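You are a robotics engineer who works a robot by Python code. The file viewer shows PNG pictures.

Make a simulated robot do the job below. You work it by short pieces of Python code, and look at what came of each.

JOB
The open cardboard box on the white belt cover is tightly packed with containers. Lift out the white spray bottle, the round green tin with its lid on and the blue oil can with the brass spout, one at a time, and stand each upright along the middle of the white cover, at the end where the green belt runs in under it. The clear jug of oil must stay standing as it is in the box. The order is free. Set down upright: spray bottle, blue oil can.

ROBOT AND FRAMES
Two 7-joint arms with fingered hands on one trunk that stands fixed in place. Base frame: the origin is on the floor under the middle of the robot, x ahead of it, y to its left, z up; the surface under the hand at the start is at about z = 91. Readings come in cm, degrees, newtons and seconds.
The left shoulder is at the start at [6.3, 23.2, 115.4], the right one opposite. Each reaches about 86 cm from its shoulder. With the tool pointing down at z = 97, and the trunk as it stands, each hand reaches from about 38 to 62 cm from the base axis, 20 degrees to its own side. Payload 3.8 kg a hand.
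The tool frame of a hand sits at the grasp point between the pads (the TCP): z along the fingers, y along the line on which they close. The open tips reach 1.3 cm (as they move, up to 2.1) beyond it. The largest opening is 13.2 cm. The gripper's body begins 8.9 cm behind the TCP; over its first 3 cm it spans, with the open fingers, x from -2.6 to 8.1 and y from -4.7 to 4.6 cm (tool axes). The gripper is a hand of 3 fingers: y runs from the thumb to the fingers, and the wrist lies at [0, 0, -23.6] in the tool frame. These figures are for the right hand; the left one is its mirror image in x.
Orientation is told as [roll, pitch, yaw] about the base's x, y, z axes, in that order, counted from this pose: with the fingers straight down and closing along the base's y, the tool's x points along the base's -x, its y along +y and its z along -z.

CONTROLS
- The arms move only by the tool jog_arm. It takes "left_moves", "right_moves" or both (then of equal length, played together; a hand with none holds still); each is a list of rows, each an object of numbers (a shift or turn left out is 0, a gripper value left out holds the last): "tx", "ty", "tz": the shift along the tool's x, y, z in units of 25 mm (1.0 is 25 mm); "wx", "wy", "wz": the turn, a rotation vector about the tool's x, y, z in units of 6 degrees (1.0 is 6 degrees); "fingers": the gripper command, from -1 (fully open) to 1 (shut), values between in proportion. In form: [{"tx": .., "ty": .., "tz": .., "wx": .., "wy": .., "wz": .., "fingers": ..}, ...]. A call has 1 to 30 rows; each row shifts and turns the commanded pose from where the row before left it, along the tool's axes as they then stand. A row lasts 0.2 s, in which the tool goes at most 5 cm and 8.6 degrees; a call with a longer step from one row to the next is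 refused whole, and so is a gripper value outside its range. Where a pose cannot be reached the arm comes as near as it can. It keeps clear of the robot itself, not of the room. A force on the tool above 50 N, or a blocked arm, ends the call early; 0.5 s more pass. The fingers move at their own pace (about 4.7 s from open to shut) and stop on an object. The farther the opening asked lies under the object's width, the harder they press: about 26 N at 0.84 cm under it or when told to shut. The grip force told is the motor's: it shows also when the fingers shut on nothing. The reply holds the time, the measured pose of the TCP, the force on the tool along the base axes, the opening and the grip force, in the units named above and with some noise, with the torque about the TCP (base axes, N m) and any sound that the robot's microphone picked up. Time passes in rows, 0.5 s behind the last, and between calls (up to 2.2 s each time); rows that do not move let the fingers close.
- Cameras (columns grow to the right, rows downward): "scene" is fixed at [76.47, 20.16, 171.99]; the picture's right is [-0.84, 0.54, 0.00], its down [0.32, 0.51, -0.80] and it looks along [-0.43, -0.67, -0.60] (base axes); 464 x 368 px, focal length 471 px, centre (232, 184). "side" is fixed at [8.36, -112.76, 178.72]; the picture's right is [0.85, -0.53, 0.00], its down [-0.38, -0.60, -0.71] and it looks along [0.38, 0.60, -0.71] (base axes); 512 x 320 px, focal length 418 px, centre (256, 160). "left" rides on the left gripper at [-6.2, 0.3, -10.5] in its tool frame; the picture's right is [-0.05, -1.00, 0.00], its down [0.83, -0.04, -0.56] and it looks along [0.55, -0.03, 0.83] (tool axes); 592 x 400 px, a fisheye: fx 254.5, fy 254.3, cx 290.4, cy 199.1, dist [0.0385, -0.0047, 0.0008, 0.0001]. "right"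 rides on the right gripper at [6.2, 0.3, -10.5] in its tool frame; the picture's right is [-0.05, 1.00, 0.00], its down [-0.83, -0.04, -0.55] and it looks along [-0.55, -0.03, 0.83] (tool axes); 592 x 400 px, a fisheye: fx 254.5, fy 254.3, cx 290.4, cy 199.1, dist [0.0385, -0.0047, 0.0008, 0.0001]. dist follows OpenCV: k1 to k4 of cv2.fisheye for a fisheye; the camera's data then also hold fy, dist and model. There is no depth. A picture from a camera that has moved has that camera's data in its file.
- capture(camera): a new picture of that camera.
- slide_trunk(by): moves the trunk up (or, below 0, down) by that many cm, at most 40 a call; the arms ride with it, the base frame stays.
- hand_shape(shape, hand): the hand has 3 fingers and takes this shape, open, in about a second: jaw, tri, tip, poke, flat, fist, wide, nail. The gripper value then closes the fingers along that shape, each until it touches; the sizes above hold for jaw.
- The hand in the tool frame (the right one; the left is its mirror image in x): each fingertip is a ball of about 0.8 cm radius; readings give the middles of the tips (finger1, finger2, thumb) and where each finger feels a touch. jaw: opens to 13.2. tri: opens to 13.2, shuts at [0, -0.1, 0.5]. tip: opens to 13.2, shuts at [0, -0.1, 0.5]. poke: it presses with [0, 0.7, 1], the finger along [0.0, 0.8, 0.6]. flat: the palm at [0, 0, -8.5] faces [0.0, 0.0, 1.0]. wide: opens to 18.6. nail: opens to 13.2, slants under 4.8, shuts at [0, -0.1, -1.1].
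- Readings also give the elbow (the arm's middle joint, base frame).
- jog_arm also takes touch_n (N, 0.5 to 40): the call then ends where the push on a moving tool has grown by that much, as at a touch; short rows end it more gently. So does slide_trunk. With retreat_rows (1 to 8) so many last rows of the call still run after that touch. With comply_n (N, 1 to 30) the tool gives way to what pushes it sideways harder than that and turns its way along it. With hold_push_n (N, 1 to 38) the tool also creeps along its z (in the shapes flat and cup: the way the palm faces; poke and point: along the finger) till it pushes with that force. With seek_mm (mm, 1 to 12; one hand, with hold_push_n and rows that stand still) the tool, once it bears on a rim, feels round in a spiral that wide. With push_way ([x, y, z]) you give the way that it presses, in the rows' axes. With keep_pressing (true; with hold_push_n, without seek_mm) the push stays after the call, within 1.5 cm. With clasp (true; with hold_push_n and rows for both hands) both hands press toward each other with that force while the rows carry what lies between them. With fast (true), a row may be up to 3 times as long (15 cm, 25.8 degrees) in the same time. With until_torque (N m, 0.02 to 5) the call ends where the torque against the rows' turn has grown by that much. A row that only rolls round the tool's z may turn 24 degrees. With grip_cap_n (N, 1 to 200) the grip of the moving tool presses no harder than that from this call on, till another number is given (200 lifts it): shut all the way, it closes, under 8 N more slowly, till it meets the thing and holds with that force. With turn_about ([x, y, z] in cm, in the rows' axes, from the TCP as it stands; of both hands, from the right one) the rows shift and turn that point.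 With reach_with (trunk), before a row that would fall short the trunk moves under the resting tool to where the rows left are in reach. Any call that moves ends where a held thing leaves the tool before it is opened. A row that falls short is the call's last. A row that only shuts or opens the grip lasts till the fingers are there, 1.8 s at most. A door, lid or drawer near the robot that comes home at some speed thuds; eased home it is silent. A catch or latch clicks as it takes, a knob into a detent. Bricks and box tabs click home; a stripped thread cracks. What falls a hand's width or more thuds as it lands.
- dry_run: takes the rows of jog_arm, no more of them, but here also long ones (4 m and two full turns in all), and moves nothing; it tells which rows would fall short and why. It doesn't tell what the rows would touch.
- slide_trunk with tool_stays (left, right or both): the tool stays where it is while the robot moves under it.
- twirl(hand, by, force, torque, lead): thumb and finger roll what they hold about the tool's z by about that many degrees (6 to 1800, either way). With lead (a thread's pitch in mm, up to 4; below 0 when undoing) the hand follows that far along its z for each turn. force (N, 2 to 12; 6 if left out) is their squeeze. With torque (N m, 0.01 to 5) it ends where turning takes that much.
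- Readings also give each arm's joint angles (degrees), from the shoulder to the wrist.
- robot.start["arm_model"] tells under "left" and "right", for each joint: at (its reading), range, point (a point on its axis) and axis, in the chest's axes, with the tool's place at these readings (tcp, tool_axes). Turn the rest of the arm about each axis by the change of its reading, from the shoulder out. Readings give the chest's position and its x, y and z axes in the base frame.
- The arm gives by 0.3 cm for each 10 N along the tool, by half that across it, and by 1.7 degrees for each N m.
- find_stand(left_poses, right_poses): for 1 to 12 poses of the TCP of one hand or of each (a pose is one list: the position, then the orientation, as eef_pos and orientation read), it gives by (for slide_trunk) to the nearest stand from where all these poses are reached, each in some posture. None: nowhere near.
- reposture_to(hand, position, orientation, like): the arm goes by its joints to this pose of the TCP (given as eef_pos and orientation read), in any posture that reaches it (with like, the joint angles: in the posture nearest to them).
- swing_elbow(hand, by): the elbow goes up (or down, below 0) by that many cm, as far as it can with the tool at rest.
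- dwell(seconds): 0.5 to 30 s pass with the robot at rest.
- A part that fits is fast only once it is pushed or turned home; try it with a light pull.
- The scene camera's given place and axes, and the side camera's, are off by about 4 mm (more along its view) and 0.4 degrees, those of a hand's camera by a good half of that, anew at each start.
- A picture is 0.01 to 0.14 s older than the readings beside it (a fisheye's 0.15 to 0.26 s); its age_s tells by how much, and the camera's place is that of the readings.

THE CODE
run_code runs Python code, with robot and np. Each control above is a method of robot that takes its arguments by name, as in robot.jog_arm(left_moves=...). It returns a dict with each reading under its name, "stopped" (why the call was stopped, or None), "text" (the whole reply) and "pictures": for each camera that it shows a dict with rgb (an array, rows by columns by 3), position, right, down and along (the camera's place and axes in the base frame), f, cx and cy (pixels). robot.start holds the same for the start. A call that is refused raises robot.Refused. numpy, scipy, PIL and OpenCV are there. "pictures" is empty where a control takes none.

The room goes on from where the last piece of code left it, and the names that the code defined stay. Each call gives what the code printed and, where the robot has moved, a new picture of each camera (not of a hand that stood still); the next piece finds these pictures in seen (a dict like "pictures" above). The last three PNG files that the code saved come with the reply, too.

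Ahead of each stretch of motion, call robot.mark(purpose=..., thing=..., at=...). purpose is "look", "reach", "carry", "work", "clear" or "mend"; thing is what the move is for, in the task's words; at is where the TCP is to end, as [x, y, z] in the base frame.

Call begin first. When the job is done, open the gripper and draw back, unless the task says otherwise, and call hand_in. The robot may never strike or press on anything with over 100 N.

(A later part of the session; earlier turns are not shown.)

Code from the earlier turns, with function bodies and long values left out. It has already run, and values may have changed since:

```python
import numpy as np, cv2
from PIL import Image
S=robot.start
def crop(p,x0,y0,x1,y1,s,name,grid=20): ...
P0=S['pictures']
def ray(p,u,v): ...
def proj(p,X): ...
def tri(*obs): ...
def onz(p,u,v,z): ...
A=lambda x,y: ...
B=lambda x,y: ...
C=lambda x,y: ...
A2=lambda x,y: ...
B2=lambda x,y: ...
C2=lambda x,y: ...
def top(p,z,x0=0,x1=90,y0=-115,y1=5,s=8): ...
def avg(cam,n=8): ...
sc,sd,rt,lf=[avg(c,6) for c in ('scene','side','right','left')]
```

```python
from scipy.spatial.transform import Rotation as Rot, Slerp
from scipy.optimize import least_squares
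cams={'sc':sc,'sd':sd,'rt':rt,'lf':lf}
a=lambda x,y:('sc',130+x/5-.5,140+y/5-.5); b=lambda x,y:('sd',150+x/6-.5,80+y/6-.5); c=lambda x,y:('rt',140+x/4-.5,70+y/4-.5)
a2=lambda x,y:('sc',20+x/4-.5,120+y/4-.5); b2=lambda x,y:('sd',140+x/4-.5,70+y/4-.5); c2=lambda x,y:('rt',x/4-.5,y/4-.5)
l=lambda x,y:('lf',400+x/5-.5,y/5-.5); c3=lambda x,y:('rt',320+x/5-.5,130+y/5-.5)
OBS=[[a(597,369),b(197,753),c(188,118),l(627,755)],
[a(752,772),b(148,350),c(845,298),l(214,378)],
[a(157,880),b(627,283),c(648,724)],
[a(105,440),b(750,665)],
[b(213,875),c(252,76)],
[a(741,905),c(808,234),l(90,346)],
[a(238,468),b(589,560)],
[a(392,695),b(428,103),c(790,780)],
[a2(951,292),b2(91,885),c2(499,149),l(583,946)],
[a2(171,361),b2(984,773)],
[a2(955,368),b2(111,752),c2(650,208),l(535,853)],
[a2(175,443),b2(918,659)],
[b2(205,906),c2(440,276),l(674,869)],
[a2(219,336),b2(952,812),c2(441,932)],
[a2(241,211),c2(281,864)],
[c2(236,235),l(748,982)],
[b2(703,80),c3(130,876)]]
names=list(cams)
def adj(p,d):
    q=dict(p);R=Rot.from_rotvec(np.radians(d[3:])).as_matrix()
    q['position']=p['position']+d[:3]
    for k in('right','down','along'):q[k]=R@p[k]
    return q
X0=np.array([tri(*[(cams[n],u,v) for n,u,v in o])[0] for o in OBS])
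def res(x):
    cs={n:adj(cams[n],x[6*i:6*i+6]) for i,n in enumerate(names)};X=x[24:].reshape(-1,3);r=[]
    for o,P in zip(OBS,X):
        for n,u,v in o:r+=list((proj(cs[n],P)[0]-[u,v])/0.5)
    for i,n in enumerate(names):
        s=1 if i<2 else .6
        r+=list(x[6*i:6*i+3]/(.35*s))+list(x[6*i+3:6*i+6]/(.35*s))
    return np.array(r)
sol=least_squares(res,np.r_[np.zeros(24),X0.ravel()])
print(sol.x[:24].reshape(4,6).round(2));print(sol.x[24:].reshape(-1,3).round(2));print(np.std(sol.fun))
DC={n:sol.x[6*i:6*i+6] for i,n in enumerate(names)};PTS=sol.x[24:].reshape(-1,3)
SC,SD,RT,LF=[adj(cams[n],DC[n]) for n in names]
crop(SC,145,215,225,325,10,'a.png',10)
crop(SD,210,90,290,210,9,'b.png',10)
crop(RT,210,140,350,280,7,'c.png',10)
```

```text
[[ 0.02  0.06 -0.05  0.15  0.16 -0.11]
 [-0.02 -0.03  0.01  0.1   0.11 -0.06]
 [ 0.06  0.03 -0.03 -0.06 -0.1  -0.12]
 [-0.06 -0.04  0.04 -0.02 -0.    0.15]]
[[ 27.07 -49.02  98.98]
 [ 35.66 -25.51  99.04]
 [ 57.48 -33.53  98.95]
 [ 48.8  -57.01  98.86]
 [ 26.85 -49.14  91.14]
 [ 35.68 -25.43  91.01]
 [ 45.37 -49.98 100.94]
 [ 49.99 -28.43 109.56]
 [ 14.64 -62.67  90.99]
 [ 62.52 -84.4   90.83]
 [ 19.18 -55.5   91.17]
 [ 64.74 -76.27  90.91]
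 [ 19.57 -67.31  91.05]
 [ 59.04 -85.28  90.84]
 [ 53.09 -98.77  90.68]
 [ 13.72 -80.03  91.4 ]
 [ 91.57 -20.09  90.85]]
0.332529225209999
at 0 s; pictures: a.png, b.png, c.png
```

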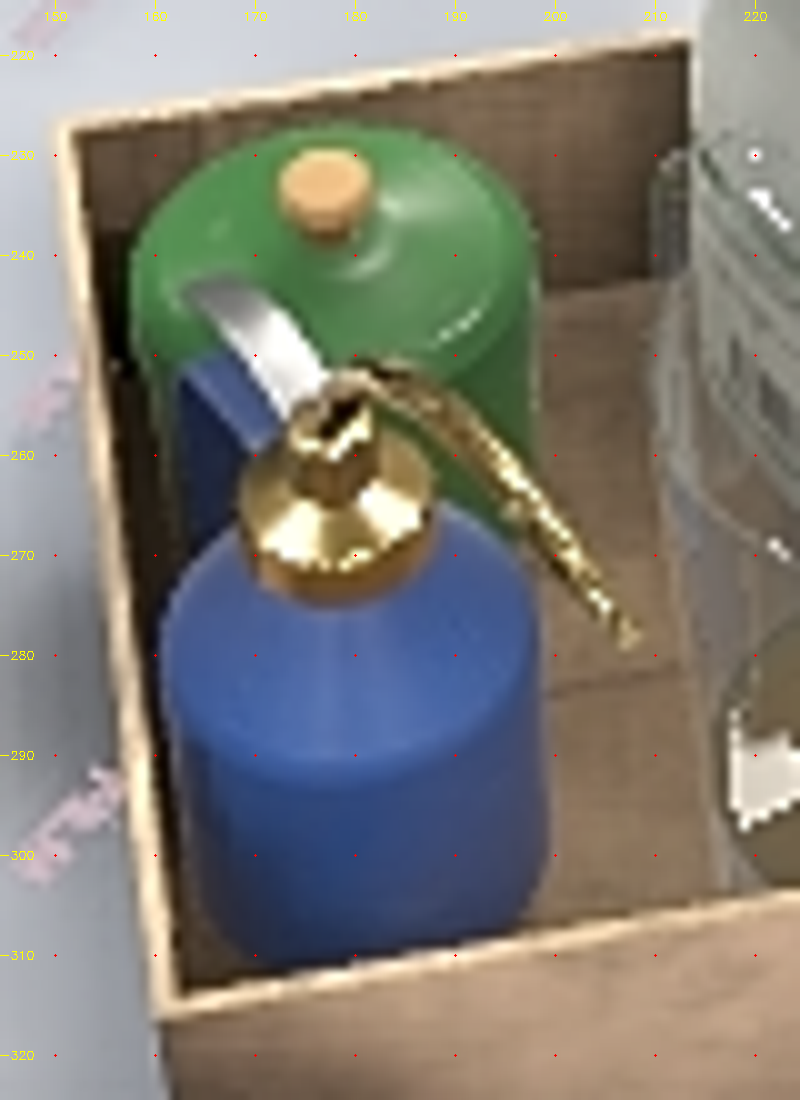

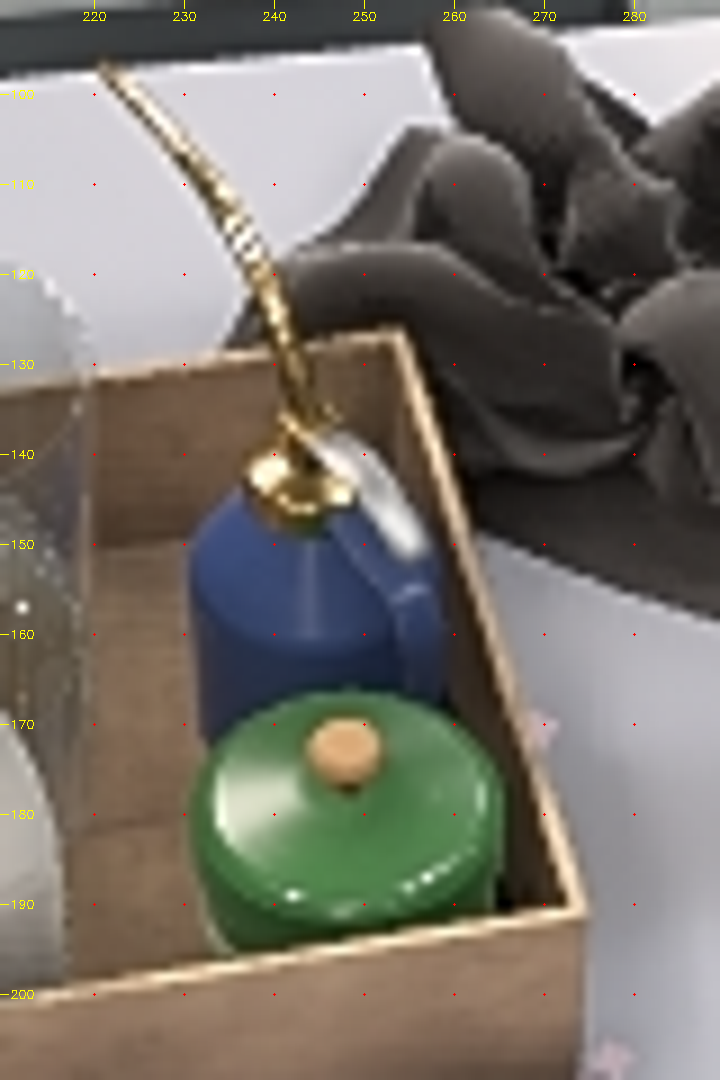

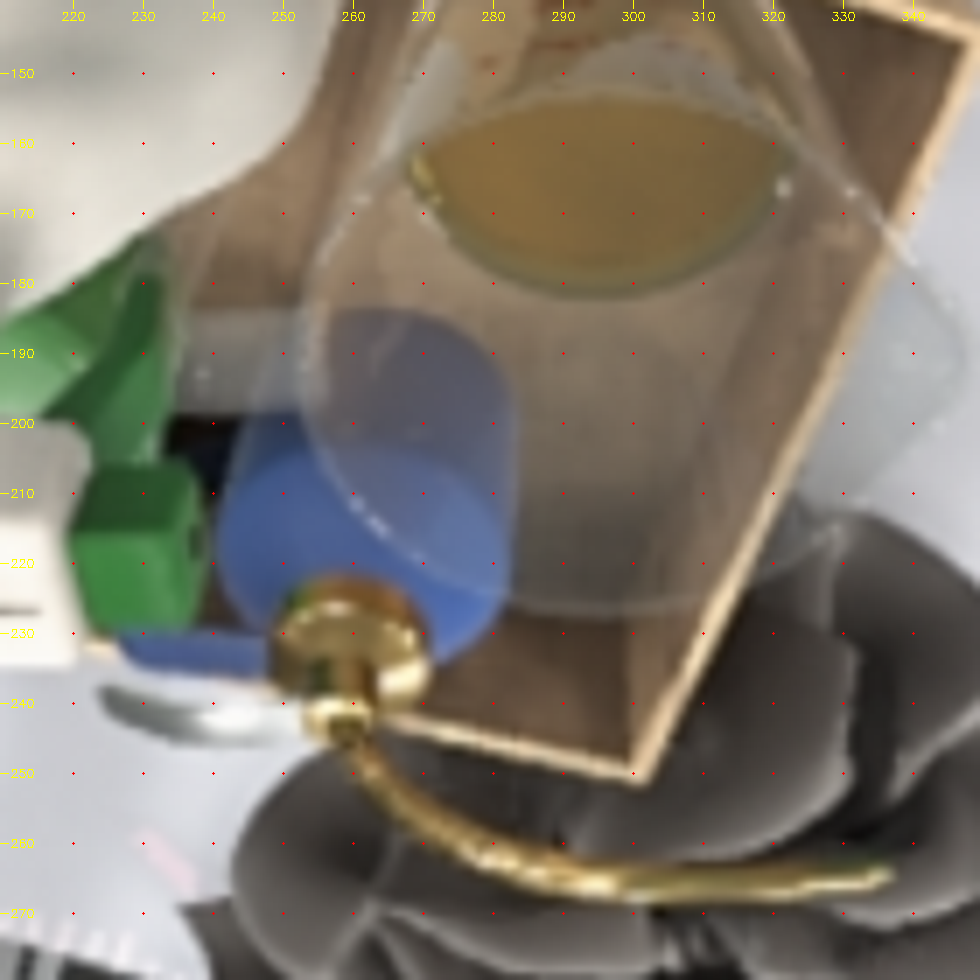

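```python
def circ(x,y,z,r,ry=None):
    t=np.linspace(0,2*np.pi,61);return np.stack([x+r*np.cos(t),y+(ry or r)*np.sin(t),np.full(61,z)],1)
def over(p,x0,y0,x1,y1,s,name,curves):
    im=np.array(Image.fromarray(p['rgb'][y0:y1,x0:x1]).resize(((x1-x0)*s,(y1-y0)*s),Image.BICUBIC))
    cols=[(255,0,0),(255,255,0),(0,255,255),(255,0,255)]
    for i,cv in enumerate(curves):
        uv=(proj(p,cv)-[x0,y0]+.5)*s
        cv2.polylines(im,[uv.round().astype(np.int32)],False,cols[i%4],1,cv2.LINE_AA)
    Image.fromarray(im).save(name)
A3=lambda x,y:(SC,145+x/10-.5,215+y/10-.5);B3=lambda x,y:(SD,210+x/9-.5,90+y/9-.5);C3=lambda x,y:(RT,210+x/7-.5,140+y/7-.5)
print('lever end',tri(A3(205,285),B3(412,552),C3(100,695)))
print('handle corner',tri(A3(205,360),B3(410,595),C3(122,650)))
print('knob',tri(A3(326,192),B3(346,752)))
print('cap',tri(A3(338,510),B3(299,480),C3(349,655)))
print('spout mid',tri(A3(420,385),B3(240,235),C3(470,850)))
A1=lambda x,y:(SC,130+x/5-.5,140+y/5-.5);B1=lambda x,y:(SD,150+x/6-.5,80+y/6-.5);C1=lambda x,y:(RT,140+x/4-.5,70+y/4-.5)
print('nozzle',tri(A1(580,200),B1(200,210),C1(362,595)))
print('head front top',tri(A1(570,182),B1(207,212),C1(318,630)))
print('head back top',tri(A1(470,103),B1(297,312)))
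print('collar',tri(A1(508,235),B1(275,385),C1(205,480)))
tin=(45.37,-49.98);oil=(49.8,-40.65);jug=(39.3,-33.4);spr=(34.6,-44.4)
cur=[circ(*tin,98.7,4.25),circ(*tin,97.7,4.25),circ(*tin,91.4,4.05),circ(*tin,101,1.0),
circ(*oil,91.4,3.5),circ(*oil,99.3,3.5),circ(*oil,102.6,1.75),circ(*oil,101.5,1.75),
circ(*jug,107,5.2),circ(*jug,93,4.4),circ(*spr,91.4,2.9,4.7),circ(*spr,104,2.9,4.7),circ(34.6,-45.6,113.5,1.5),
np.array([[33.4,-40.6,118.2],[35.7,-40.6,118.2],[35.8,-48,118.2],[33.5,-48,118.2],[33.4,-40.6,118.2]])]
over(SC,140,150,290,330,6,'a.png',cur);over(SD,165,90,285,230,8,'b.png',cur);over(RT,150,80,360,280,5,'c.png',cur)
```

```text
lever end (array([ 49.85, -46.46, 103.34]), [0.13, 0.15, 0.19])
handle corner (array([ 50.01, -46.29, 101.42]), [0.19, 0.19, 0.2])
knob (array([ 45.42, -49.95, 100.8 ]), [0.04, 0.04])
cap (array([ 49.8 , -40.55, 101.86]), [0.18, 0.27, 0.13])
spout mid (array([ 49.76, -37.05, 108.58]), [0.27, 0.21, 0.31])
nozzle (array([ 34.44, -39.73, 117.63]), [0.2, 0.14, 0.09])
head front top (array([ 34.55, -40.52, 118.2 ]), [0.13, 0.25, 0.21])
head back top (array([ 34.79, -47.38, 117.94]), [0.13, 0.13])
collar (array([ 34.39, -45.04, 112.55]), [0.16, 0.13, 0.1])
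at 0 s; pictures: a.png, b.png, c.png
```

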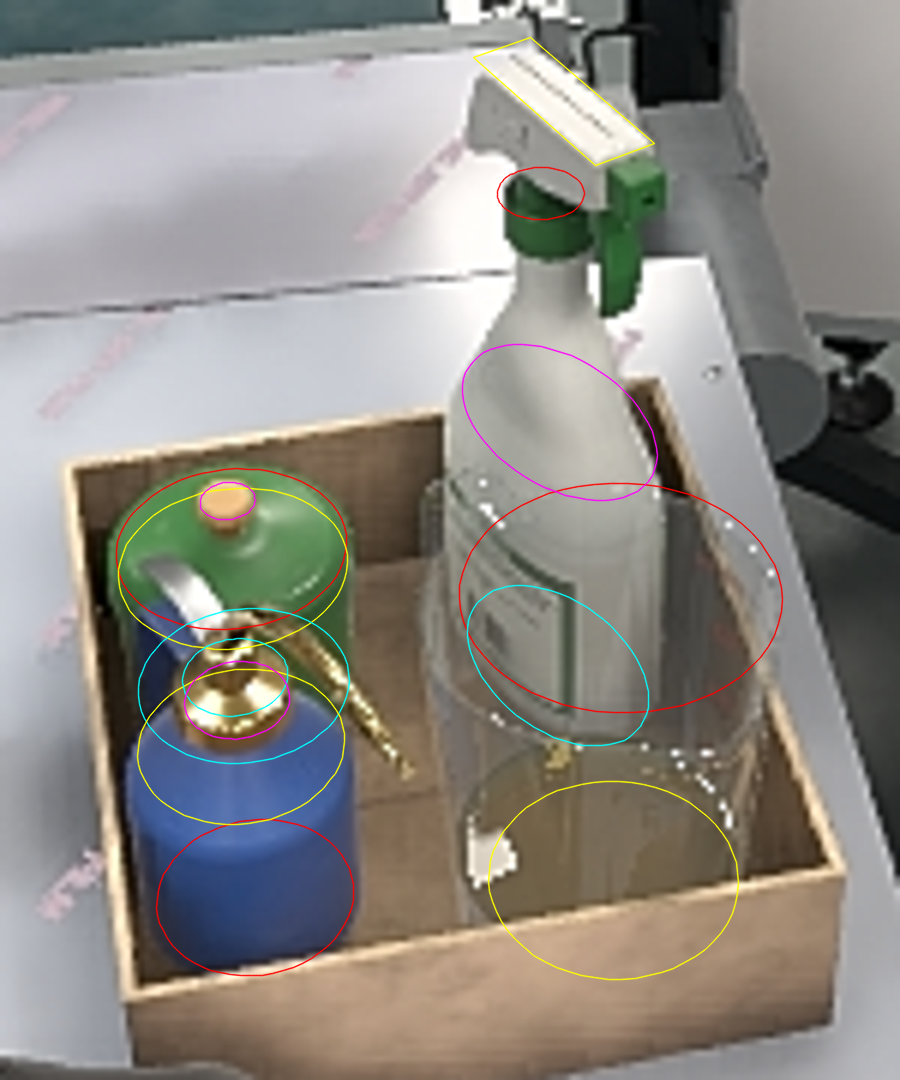

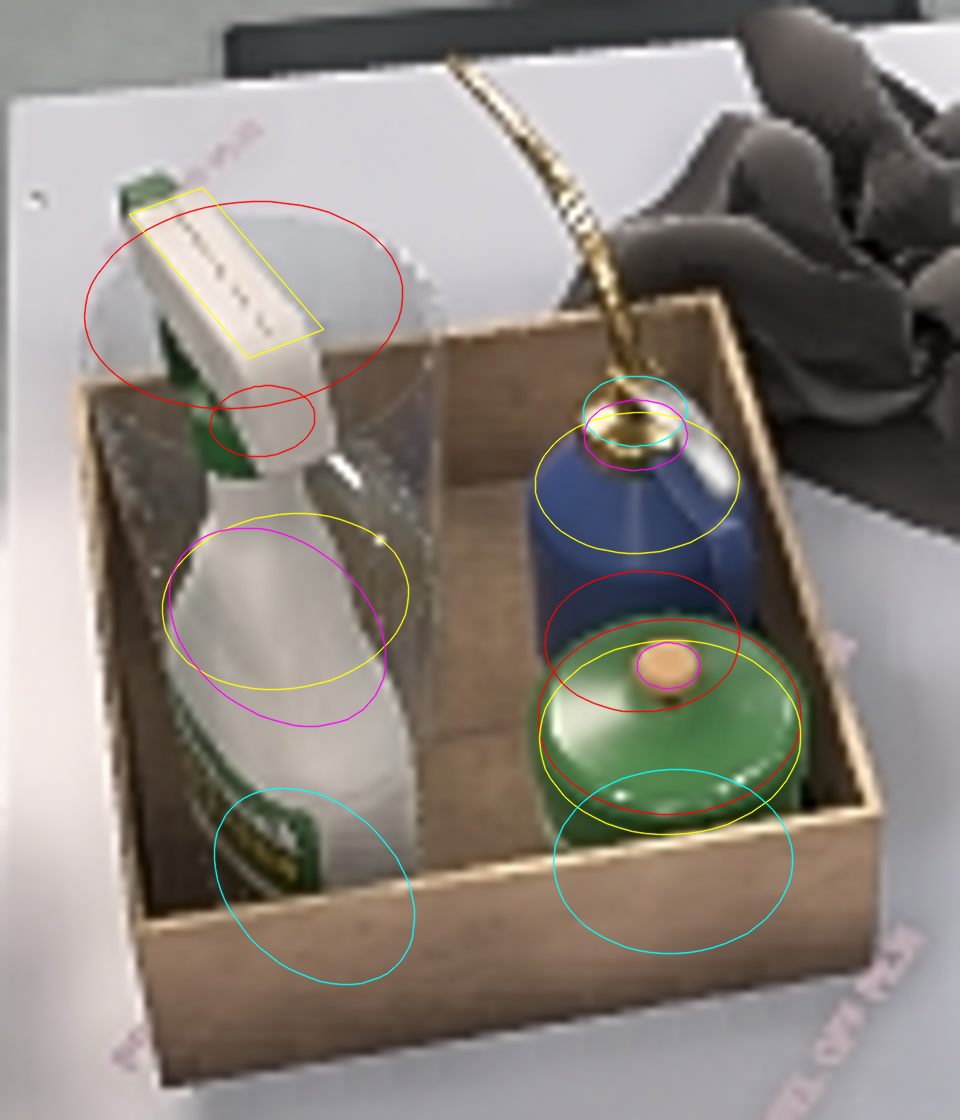

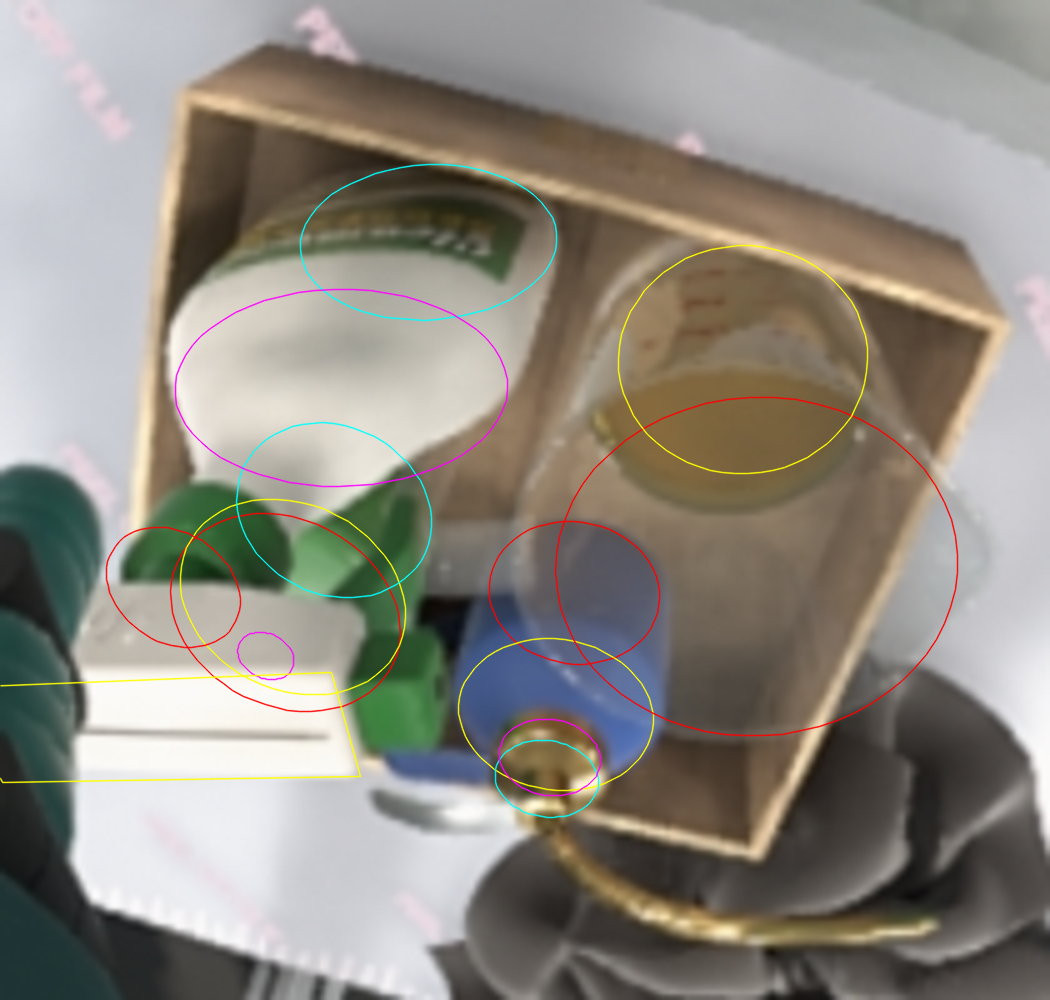

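```python
crop(SC,255,0,375,200,5,'a.png',10)
crop(SD,90,0,180,125,8,'b.png',10)
crop(SC,205,150,265,215,14,'c.png',10)
print('gray box',tri((SC,283,101.5),(SD,148,36)))
M=S['arm_model']['right']
q0=np.array(M['at']);JP=np.array(M['point']);JA=np.array(M['axis']);RNG=np.array(M['range'])
CH=np.array(S['chest position']);CA=np.array(S['chest axes']).T
def fk(q,CH=CH,CA=CA):
    R=np.eye(3);t=np.zeros(3);pts=[]
    for i in range(7):
        pts.append(R@JP[i]+t)
        Ri=Rot.from_rotvec(JA[i]/np.linalg.norm(JA[i])*np.radians(q[i]-q0[i])).as_matrix()
        t=t+R@(JP[i]-Ri@JP[i]);R=R@Ri
    return CH+CA@(R@np.array(M['tcp'])+t),CA@R@np.array(M['tool_axes']).T,CH+np.array(pts)@CA.T
p,R,pts=fk(q0);print(p,R.round(3),pts.round(1))
R0=np.diag([-1.,1,-1])
def RM(rpy):return Rot.from_euler('xyz',rpy,degrees=True).as_matrix()@R0
def RPY(R):return Rot.from_matrix(R@R0.T).as_euler('xyz',degrees=True)
U=(PTS[8]-np.array([*PTS[8][:2],0]))*0
Vv=(PTS[9]-PTS[8])[:2];W=np.linalg.norm(Vv);Vv/=W;Uv=np.array([Vv[1],-Vv[0]])
vc=(PTS[8][:2]@Vv+PTS[9][:2]@Vv)/2
print(Uv,Vv,W,vc,PTS[8][:2]@Uv)
def uv(P):return np.array([P[:2]@Uv,P[:2]@Vv-vc]).round(2)
def xy(u,dv):return u*Uv+(vc+dv)*Vv
for P in PTS:print(uv(P),P[2].round(1))
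```

```text
gray box (array([ 31.46, -34.26, 135.89]), [0.08, 0.08])
[ 27.652547 -34.13     124.095639] [[-1.    -0.     0.001]
 [ 0.     1.     0.   ]
 [-0.001  0.    -1.   ]] [[  4.  -17.4 112.5]
 [  5.6 -24.2 112.6]
 [  4.4 -31.4 118.9]
 [  3.9 -47.3 135.2]
 [ 11.7 -44.4 140.7]
 [ 27.6 -34.1 147.7]
 [ 27.6 -34.1 142.2]]
[-0.41318007 -0.91064935] [ 0.91064935 -0.41318007] 52.58401385554823 65.51426355463074 51.02302643521236
[ 33.45 -20.61] 99.0
[  8.5 -22.5] 99.0
[6.79 0.69] 99.0
[31.76  2.48] 98.9
[ 33.65 -20.77] 91.1
[  8.42 -22.52] 91.0
[26.77 -3.55] 100.9
[ 5.23 -8.25] 109.6
[ 51.02 -26.29] 91.0
[51.02 26.29] 90.8
[ 42.61 -25.12] 91.2
[42.7  24.96] 90.9
[ 53.21 -19.88] 91.0
[53.27 23.48] 90.8
[68.01 23.64] 90.7
[ 67.22 -19.95] 91.4
[-19.54  26.18] 90.8
at 0 s; pictures: a.png, b.png, c.png
```

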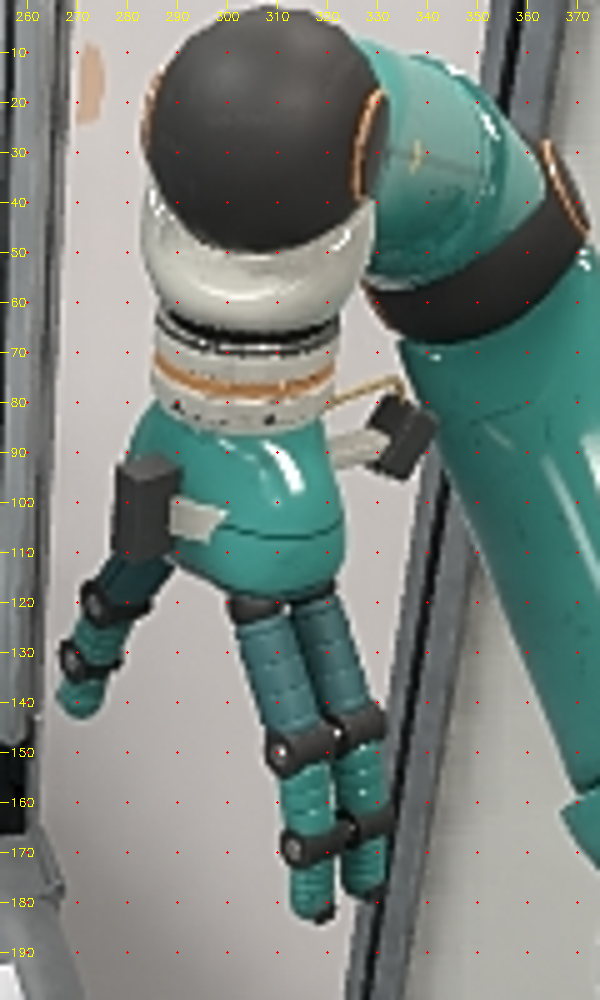

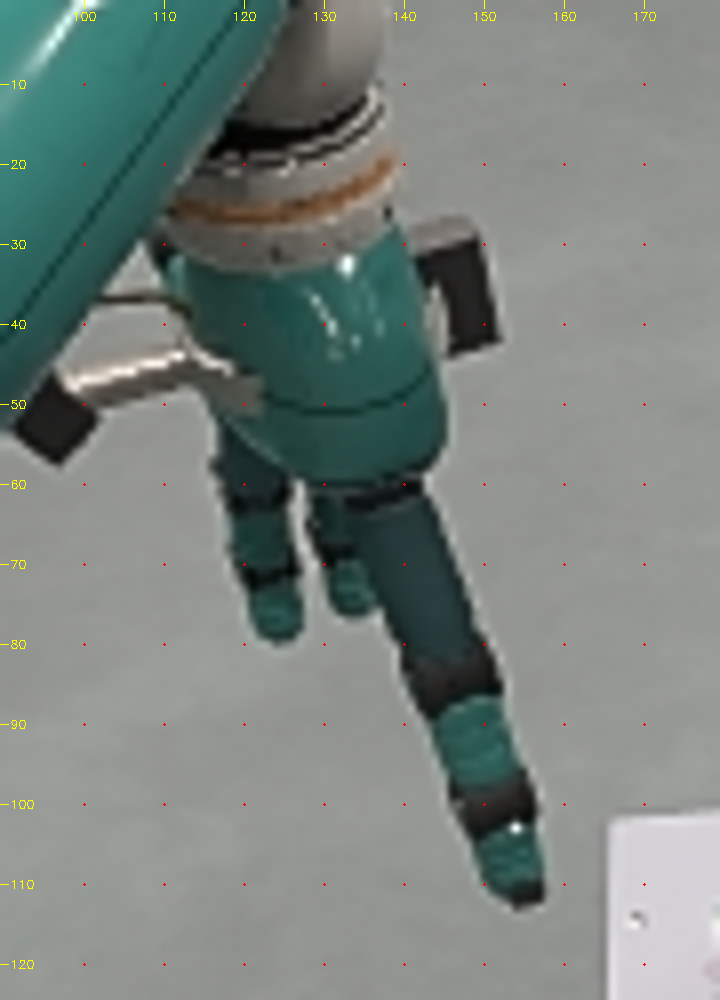

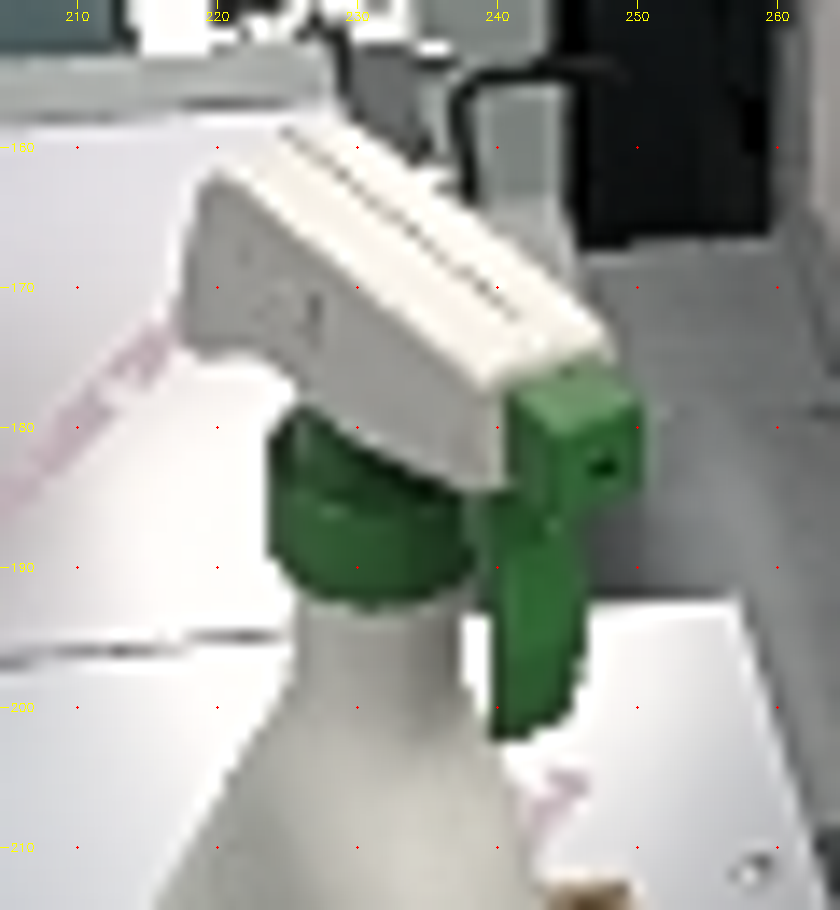

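```python
def onx(p,u,v,x):
    o,d=ray(p,u,v);return (o+d*(x-o[0])/d[0]).round(2)
H=lambda x,y:(SC,205+x/14-.5,150+y/14-.5)
for pt in[(212,180),(182,345),(260,360),(300,400),(370,440),(470,490),(490,392)]:print(pt,onx(*H(*pt),35.8))
print('seam on top',onz(*H(282,130),118.2),onz(*H(520,320),118.2),onz(*B1(222,228),118.2),onz(*B1(293,310),118.2),onz(*C1(110,626),118.2),onz(*C1(300,629),118.2))
print('seam on top',onz(*H(282,130),118.),onz(*H(520,320),118.),onz(*B1(222,228),118.),onz(*B1(293,310),118.),onz(*C1(110,626),118.),onz(*C1(300,629),118.))
# finger joints
F=lambda x,y:(SC,255+x/5-.5,y/5-.5)
for pt in[(243,608),(280,757),(292,851)]:print('f',onx(*F(*pt),27.78+1.2+1.0)-S['right_eef_pos'])
for pt in[(93,606),(72,661)]:print('t',onx(*F(*pt),27.78+1.0)-S['right_eef_pos'])
def Rz(a):return Rot.from_euler('z',a,degrees=True).as_matrix()
def tool(yaw,lean=0,side=0):
    # lean>0: wrist goes toward tool -x (away from camera)
    return Rz(yaw)@R0@Rot.from_euler('y',lean,degrees=True).as_matrix()@Rot.from_euler('x',side,degrees=True).as_matrix()
print(tool(90,30).round(2))
def fs(p,R):
    r=robot.find_stand(right_poses=[[*map(float,p),*map(float,RPY(R))]]);return r['text']
for u_,dv in[(40,6.5),(46,6.5)]:
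  for yaw,lean in[(90,0),(90,20),(90,35),(70,35),(70,50),(110,25),(130,20)]:
    print(u_,dv,yaw,lean,fs([*xy(u_,dv),116.3],tool(yaw,lean)))
for u_,dv,z in[(46,-5,95.5),(46,0,95.5),(46,6,95.5),(39,6,95.5),(46,0,101.5),(46,6,101.5),(38,2,101.5),(38,6,101.5)]:
    print(u_,dv,z,fs([*xy(u_,dv),z],tool(60)))
```

```text
(212, 180) [ 35.8  -47.47 117.68]
(182, 345) [ 35.8  -48.41 114.15]
(260, 360) [ 35.8  -46.19 115.24]
(300, 400) [ 35.8  -45.09 115.2 ]
(370, 440) [ 35.8  -43.2  115.66]
(470, 490) [ 35.8  -40.62 116.42]
(490, 392) [ 35.8  -40.16 118.4 ]
seam on top [ 34.66 -47.37 118.2 ] [ 34.36 -41.58 118.2 ] [ 34.35 -41.73 118.2 ] [ 34.49 -47.4  118.2 ] [ 34.59 -45.61 118.2 ] [ 34.77 -41.03 118.2 ]
seam on top [ 34.5  -47.63 118.  ] [ 34.2  -41.81 118.  ] [ 34.44 -41.49 118.  ] [ 34.58 -47.18 118.  ] [ 34.76 -45.76 118.  ] [ 34.94 -41.12 118.  ]
f [2.2  3.68 9.62]
f [2.2  6.24 5.22]
f [2.2  7.37 2.07]
t [ 1.   -5.7   4.86]
t [ 1.   -6.76  1.98]
[[-0.   -1.   -0.  ]
 [-0.87  0.   -0.5 ]
 [ 0.5   0.   -0.87]]
40 6.5 90 0 by: None
40 6.5 90 20 by: None
40 6.5 90 35 by: 0.0
40 6.5 70 35 by: None
40 6.5 70 50 by: 0.0
40 6.5 110 25 by: 0.0
40 6.5 130 20 by: 0.0
46 6.5 90 0 by: None
46 6.5 90 20 by: None
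46 6.5 90 35 by: 0.0
46 6.5 70 35 by: None
46 6.5 70 50 by: None
46 6.5 110 25 by: 0.0
46 6.5 130 20 by: None
46 -5 95.5 by: 0.0
46 0 95.5 by: 0.0
46 6 95.5 by: None
39 6 95.5 by: None
46 0 101.5 by: 0.0
46 6 101.5 by: None
38 2 101.5 by: 0.0
38 6 101.5 by: None
at 0 s; pictures: scene, side
```

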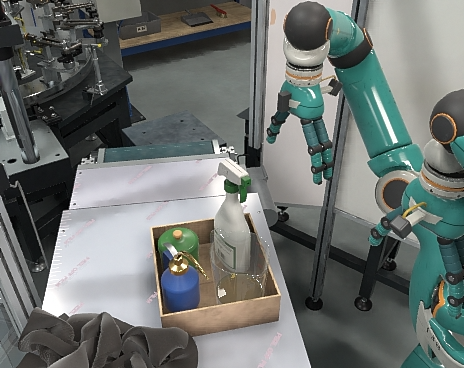

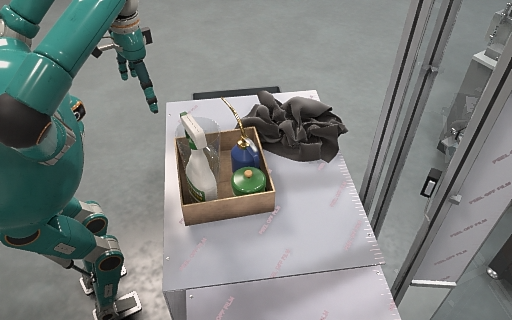

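```python
from scipy.interpolate import PchipInterpolator
last=S
def cur():return np.array(last['right_eef_pos'],float),RM(last['right_orientation'])
def fing(op):return float(np.clip(1-2*op/13.2,-1,1))
def path(wps,start=None,step=3.0,rot=7.0,n=None,ease=True):
    p0,Ra=start or cur()
    P=np.array([p0]+[w[0] for w in wps],float);Rs=Rot.from_matrix([Ra]+[w[1] for w in wps])
    seg=[max(np.linalg.norm(P[i+1]-P[i])/step,np.degrees((Rs[i].inv()*Rs[i+1]).magnitude())/rot,1e-3) for i in range(len(P)-1)]
    s=np.r_[0,np.cumsum(seg)]
    n=n or int(np.ceil(s[-1]*(1.25 if ease else 1)))+1
    t=np.linspace(0,1,401);vel=np.minimum(1,np.minimum(t,1-t)/0.2+0.08) if ease else np.ones_like(t)
    cs=np.r_[0,np.cumsum((vel[1:]+vel[:-1])/2)];ss=np.clip(np.interp(np.arange(n+1)/n,t,cs/cs[-1])*s[-1],0,s[-1])
    return PchipInterpolator(s,P)(ss),Slerp(s,Rs)(ss).as_matrix()
def rows(PP,RR,f=None):
    out=[]
    for i in range(1,len(PP)):
        t=RR[i-1].T@(PP[i]-PP[i-1])/2.5;w=Rot.from_matrix(RR[i-1].T@RR[i]).as_rotvec(degrees=True)/6
        r=dict(zip(('tx','ty','tz','wx','wy','wz'),map(float,np.r_[t,w])))
        if f is not None:r['fingers']=f
        out.append(r)
    return out
def show(r):
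    print('stopped:',r['stopped'])
    print('\n'.join(x for x in r['text'].split('\n') if not x.startswith(('left','chest axes','trunk'))))
def go(rw,**k):
    global last
    last=robot.jog_arm(right_moves=rw,**k);show(last);return last
def dry(wps):
    p0,Ra=cur()
    print(robot.dry_run(right_moves=rows(np.array([p0]+[w[0] for w in wps],float),[Ra]+[w[1] for w in wps]))['text'])
Rg=tool(90,25);G=np.array([34.55,-44.9,116.55])-Rg[:,2]*0.95
pre=G-Rg[:,2]*5
Rp=tool(150,25);T=np.array([*xy(47,-0.3),116.2])-Rp[:,2]*0.95
print(G,pre,T)
dry([(pre,Rg),(G,Rg),(G+[0,0,10.5],Rg),([*xy(39,-7),127.5],tool(125,25)),(T+[0,0,3],Rp),(T,Rp),(T-Rp[:,2]*4+[-2,1,0],Rp)])
```

```text
[ 34.55       -44.49851265 117.4109924 ] [ 34.55       -42.38542134 121.94253133] [ 39.62016524 -69.54500931 117.0609924 ]
every row is in reach
right fingertips at the last pose, as now bent (base frame): [[33.5, -74.7, 120.7], [31.6, -73.7, 119.7], [40.0, -61.3, 120.3]]
at 0 s; pictures: scene, side
```

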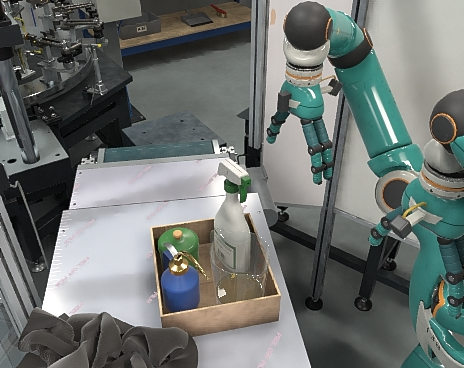

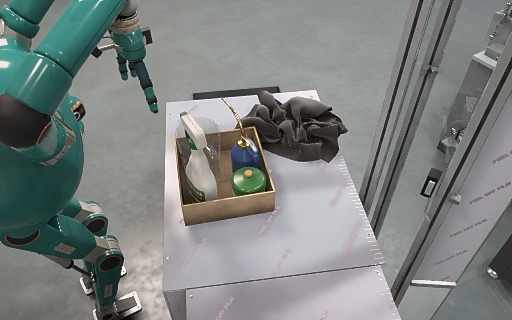

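```python
robot.mark(purpose='reach',thing='white spray bottle',at=[float(x) for x in G.round(1)])
PP,RR=path([(pre,Rg)]);print(len(PP))
r=go(rows(PP,RR,fing(8.6)))
print(pre,RPY(Rg))
def snap(n=3):
    return adj(avg('scene',n),DC['sc']),adj(avg('side',n),DC['sd']),adjhand(avg('right',n))
def camR(p):return np.stack([p['right'],p['down'],p['along']],1)
def adjhand(p):
    Q=camR(p)@camR(rt).T
    return adj(p,np.r_[Q@DC['rt'][:3],Q@DC['rt'][3:]])
s1,d1,h1=snap()
tin=(45.4,-49.95);oil=(49.85,-40.5)
head=np.array([[33.3,-40.5,118.1],[35.8,-40.5,118.1],[35.8,-47.5,118.0],[33.3,-47.5,118.0],[33.3,-40.5,118.1]])
def tips(r=None):
    r=r or last;p=np.array(r['right_eef_pos']);R=RM(r['right_orientation']);return [p+R@np.array(t) for t in r['right_fingertips']]
cv=[head,circ(*tin,98.5,4.5),circ(*tin,91.4,4.3),circ(*oil,98.7,3.8),circ(*oil,101.9,1.85),circ(34.5,-44.9,112.5,1.55)]+[circ(*t,0.8) for t in tips()]
over(h1,100,20,500,380,3,'a.png',cv);over(s1,180,70,300,220,7,'b.png',cv);over(d1,130,30,240,170,7,'c.png',cv)
```

```text
19
stopped: None
t: 4.1
right_eef_pos: [34.58, -42.2, 121.97]
right_orientation: [0.1, 25.0, 90.4]
right_wrist_force: [0.4, 0.1, 0.2]
right_ft_torque: [0.0, 0.01, 0.0]
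right_opening: 8.77
right_grasp_force: 0.0
right_shape: jaw
right_fingertips: [[1.19, 5.1, 0.57], [-1.21, 5.1, 0.53], [-0.03, -5.24, 0.38]]
right_joint angles: [22.2, 134.6, 25.4, 101.7, -63.6, 113.4, 25.7]
right_elbow: [9.29, -46.42, 135.61]
right joints allow a turn about the tool's z of: [150.0, -190.0]
chest position: [2.14, -0.03, 113.2]
[ 34.55       -42.38542134 121.94253133] [-6.36110936e-15  2.50000000e+01  9.00000000e+01]
at 4 s; pictures: scene, right, side, a.png, b.png, c.png
```

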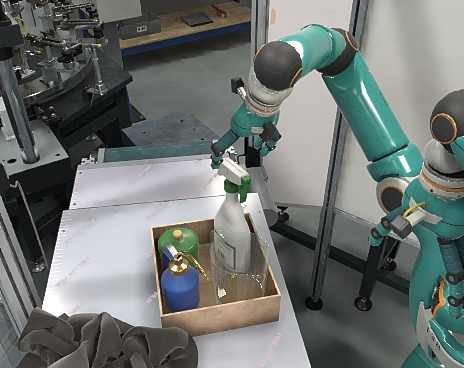

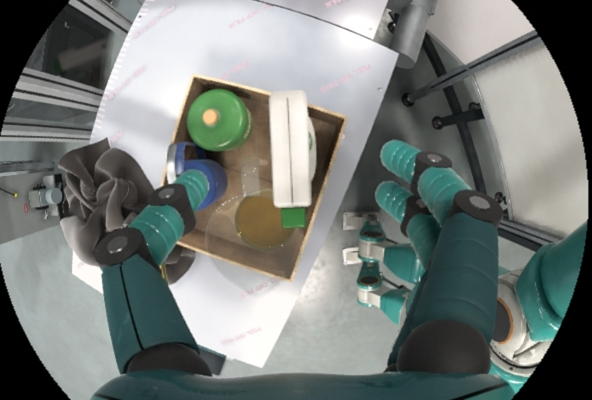

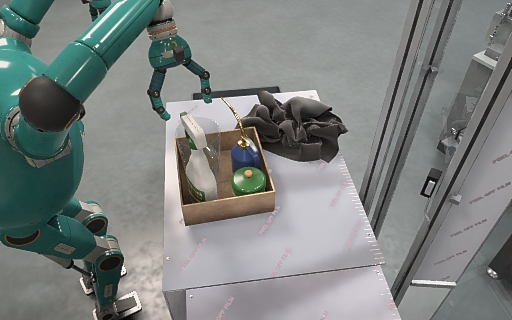

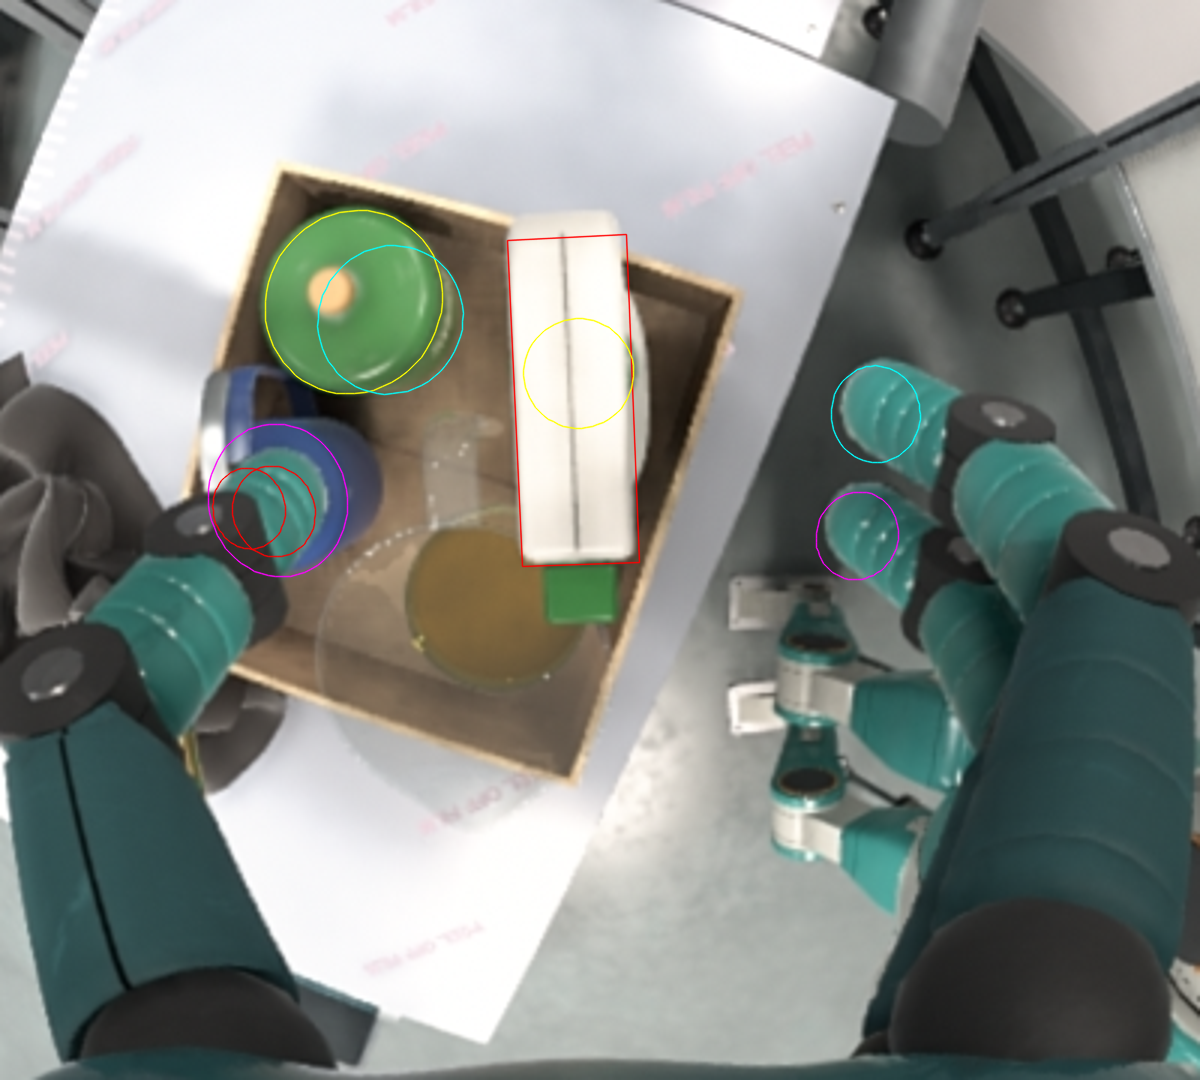

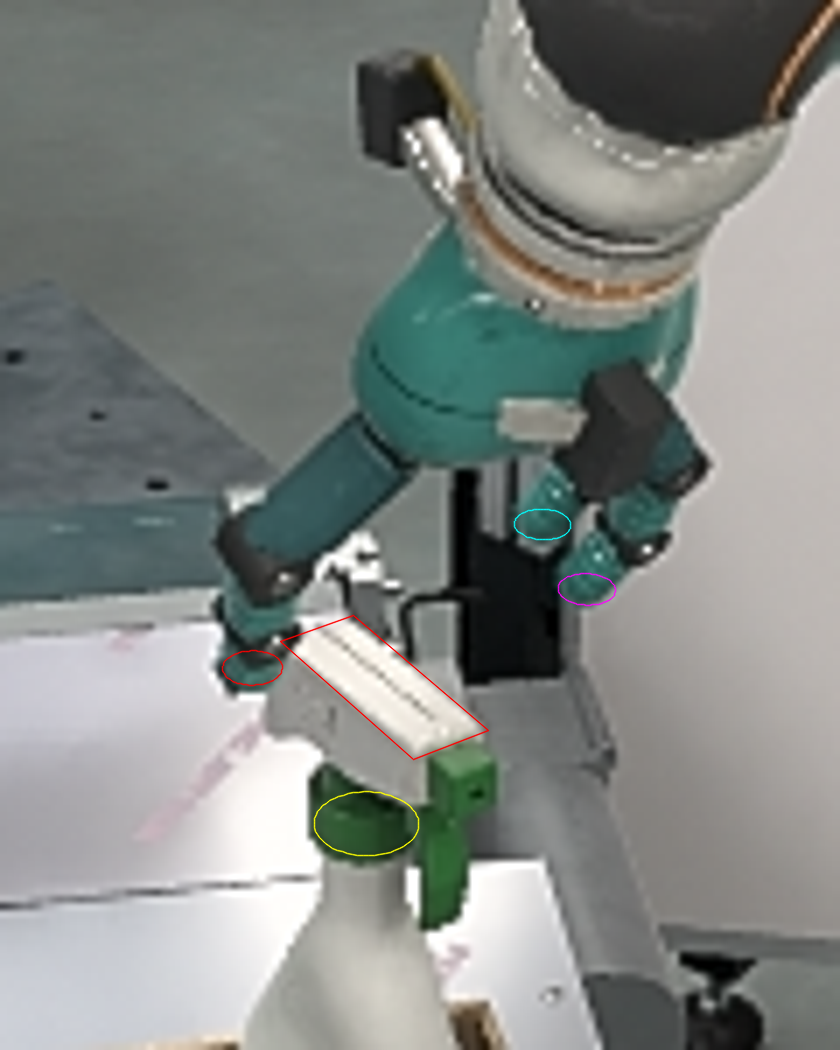

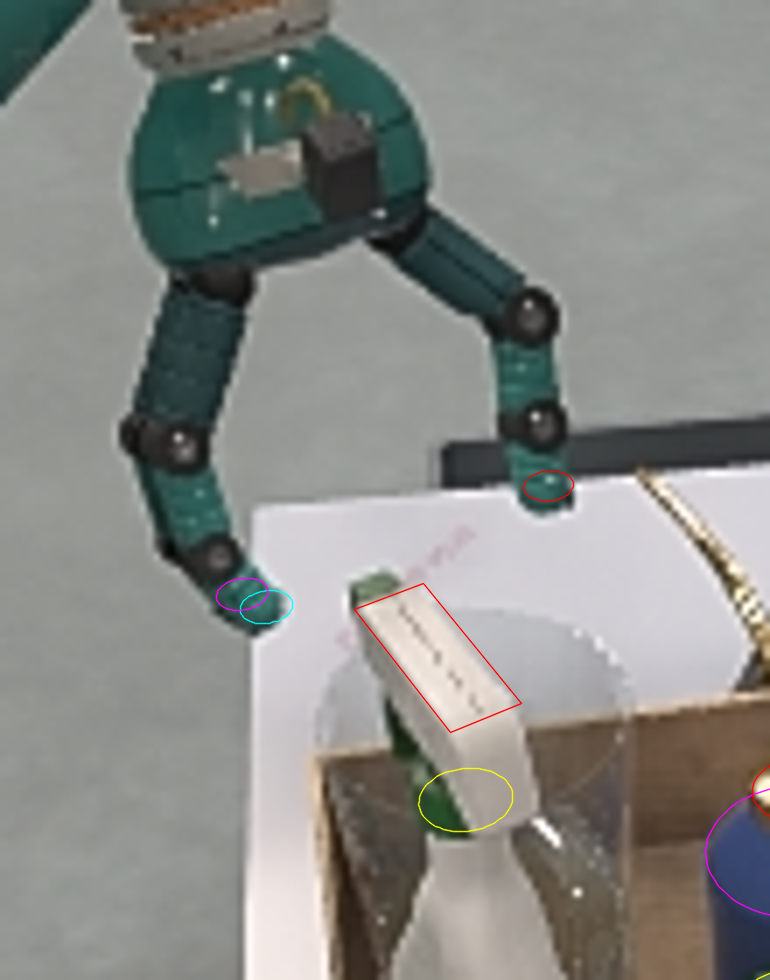

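```python
def ontool(p,u,v,x):
    P,R=cur();o,d=ray(p,u,v);o=R.T@(o-P);d=R.T@d;return (o+d*(x-o[0])/d[0]).round(2)
D=lambda x,y:(d1,130+x/7-.5,30+y/7-.5);Hh=lambda x,y:(h1,100+x/3-.5,20+y/3-.5)
print('finger joints',ontool(*D(182,445),2.2),ontool(*D(221,557),2.1),ontool(*Hh(1140,548),2.2),ontool(*Hh(1003,412),2.1))
print('thumb joints',ontool(*D(533,316),1.0),ontool(*D(541,427),.9),ontool(*Hh(52,675),1.0),ontool(*Hh(197,518),.9))
print('box corners',onz(*Hh(279,165),99),onz(*Hh(741,291),99),onz(*Hh(574,781),99),'knob',onz(*Hh(330,291),100.9))
print('jug handle end',onz(*Hh(448,415),104))
G=np.array([34.55,-44.9,116.6])-Rg[:,2]*0.5
PP,RR=path([(G,Rg)],step=1.3)
r=go(rows(PP,RR,fing(4.5)))
if not r['stopped']:
    r=go([{'fingers':1.0},{},{}])
    print(np.round(tips(),2))
    s2,d2,h2=snap(2);crop(s2,180,90,300,240,6,'a.png');crop(d2,130,50,240,190,6,'b.png')
```

```text
finger joints [ 2.2  6.2 -5.1] [ 2.1   6.14 -1.56] [ 2.2   6.2  -4.89] [ 2.1   6.3  -1.33]
thumb joints [ 1.   -5.95 -5.1 ] [ 0.9  -5.22 -1.7 ] [ 1.   -6.22 -4.88] [ 0.9  -5.71 -1.25]
box corners [ 48.84 -57.18  99.  ] [ 27.   -49.33  99.  ] [ 35.73 -25.64  99.  ] knob [ 45.61 -50.06 100.9 ]
jug handle end [ 39.85 -44.03 104.  ]
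stopped: None
t: 5.9
right_eef_pos: [34.36, -44.88, 117.01]
right_orientation: [0.0, 24.9, 89.8]
right_wrist_force: [0.9, 0.1, 0.1]
right_ft_torque: [-0.02, 0.03, 0.04]
right_opening: 4.55
right_grasp_force: 0.1
right_shape: jaw
right_fingertips: [[1.19, 3.11, 0.5], [-1.12, 3.08, 0.53], [-0.02, -3.21, 0.43]]
right_joint angles: [30.7, 131.2, 11.3, 109.3, -67.0, 107.2, 26.7]
right_elbow: [8.17, -48.07, 133.81]
right joints allow a turn about the tool's z of: [150.0, -200.0]
chest position: [2.17, -0.04, 113.15]
stopped: None
t: 8.0
right_eef_pos: [34.38, -44.89, 116.98]
right_orientation: [0.0, 24.9, 89.8]
right_wrist_force: [0.9, 0.2, -1.1]
right_mean force: [0.09, -0.03, 0.05]
right_ft_torque: [0.02, 0.02, -0.01]
right_opening: 2.04
right_grasp_force: 26.0
right_shape: jaw
right_fingertips: [[1.24, 1.48, 0.55], [-1.25, 1.48, 0.51], [-0.01, -1.95, 0.42]]
right_touch: [[1.14, 0.94, 0.52], [-1.2, 1.02, 0.57], [-0.04, -1.45, 0.35]]
right_joint angles: [30.6, 131.2, 11.3, 109.3, -67.1, 107.2, 26.7]
right_elbow: [8.17, -48.07, 133.81]
right joints allow a turn about the tool's z of: [150.0, -200.0]
chest position: [2.17, -0.04, 113.15]
[[ 32.9  -46.24 117.  ]
 [ 32.9  -43.97 115.99]
 [ 36.33 -45.06 116.59]]
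at 8 s; pictures: scene, right, side, a.png, b.png
```

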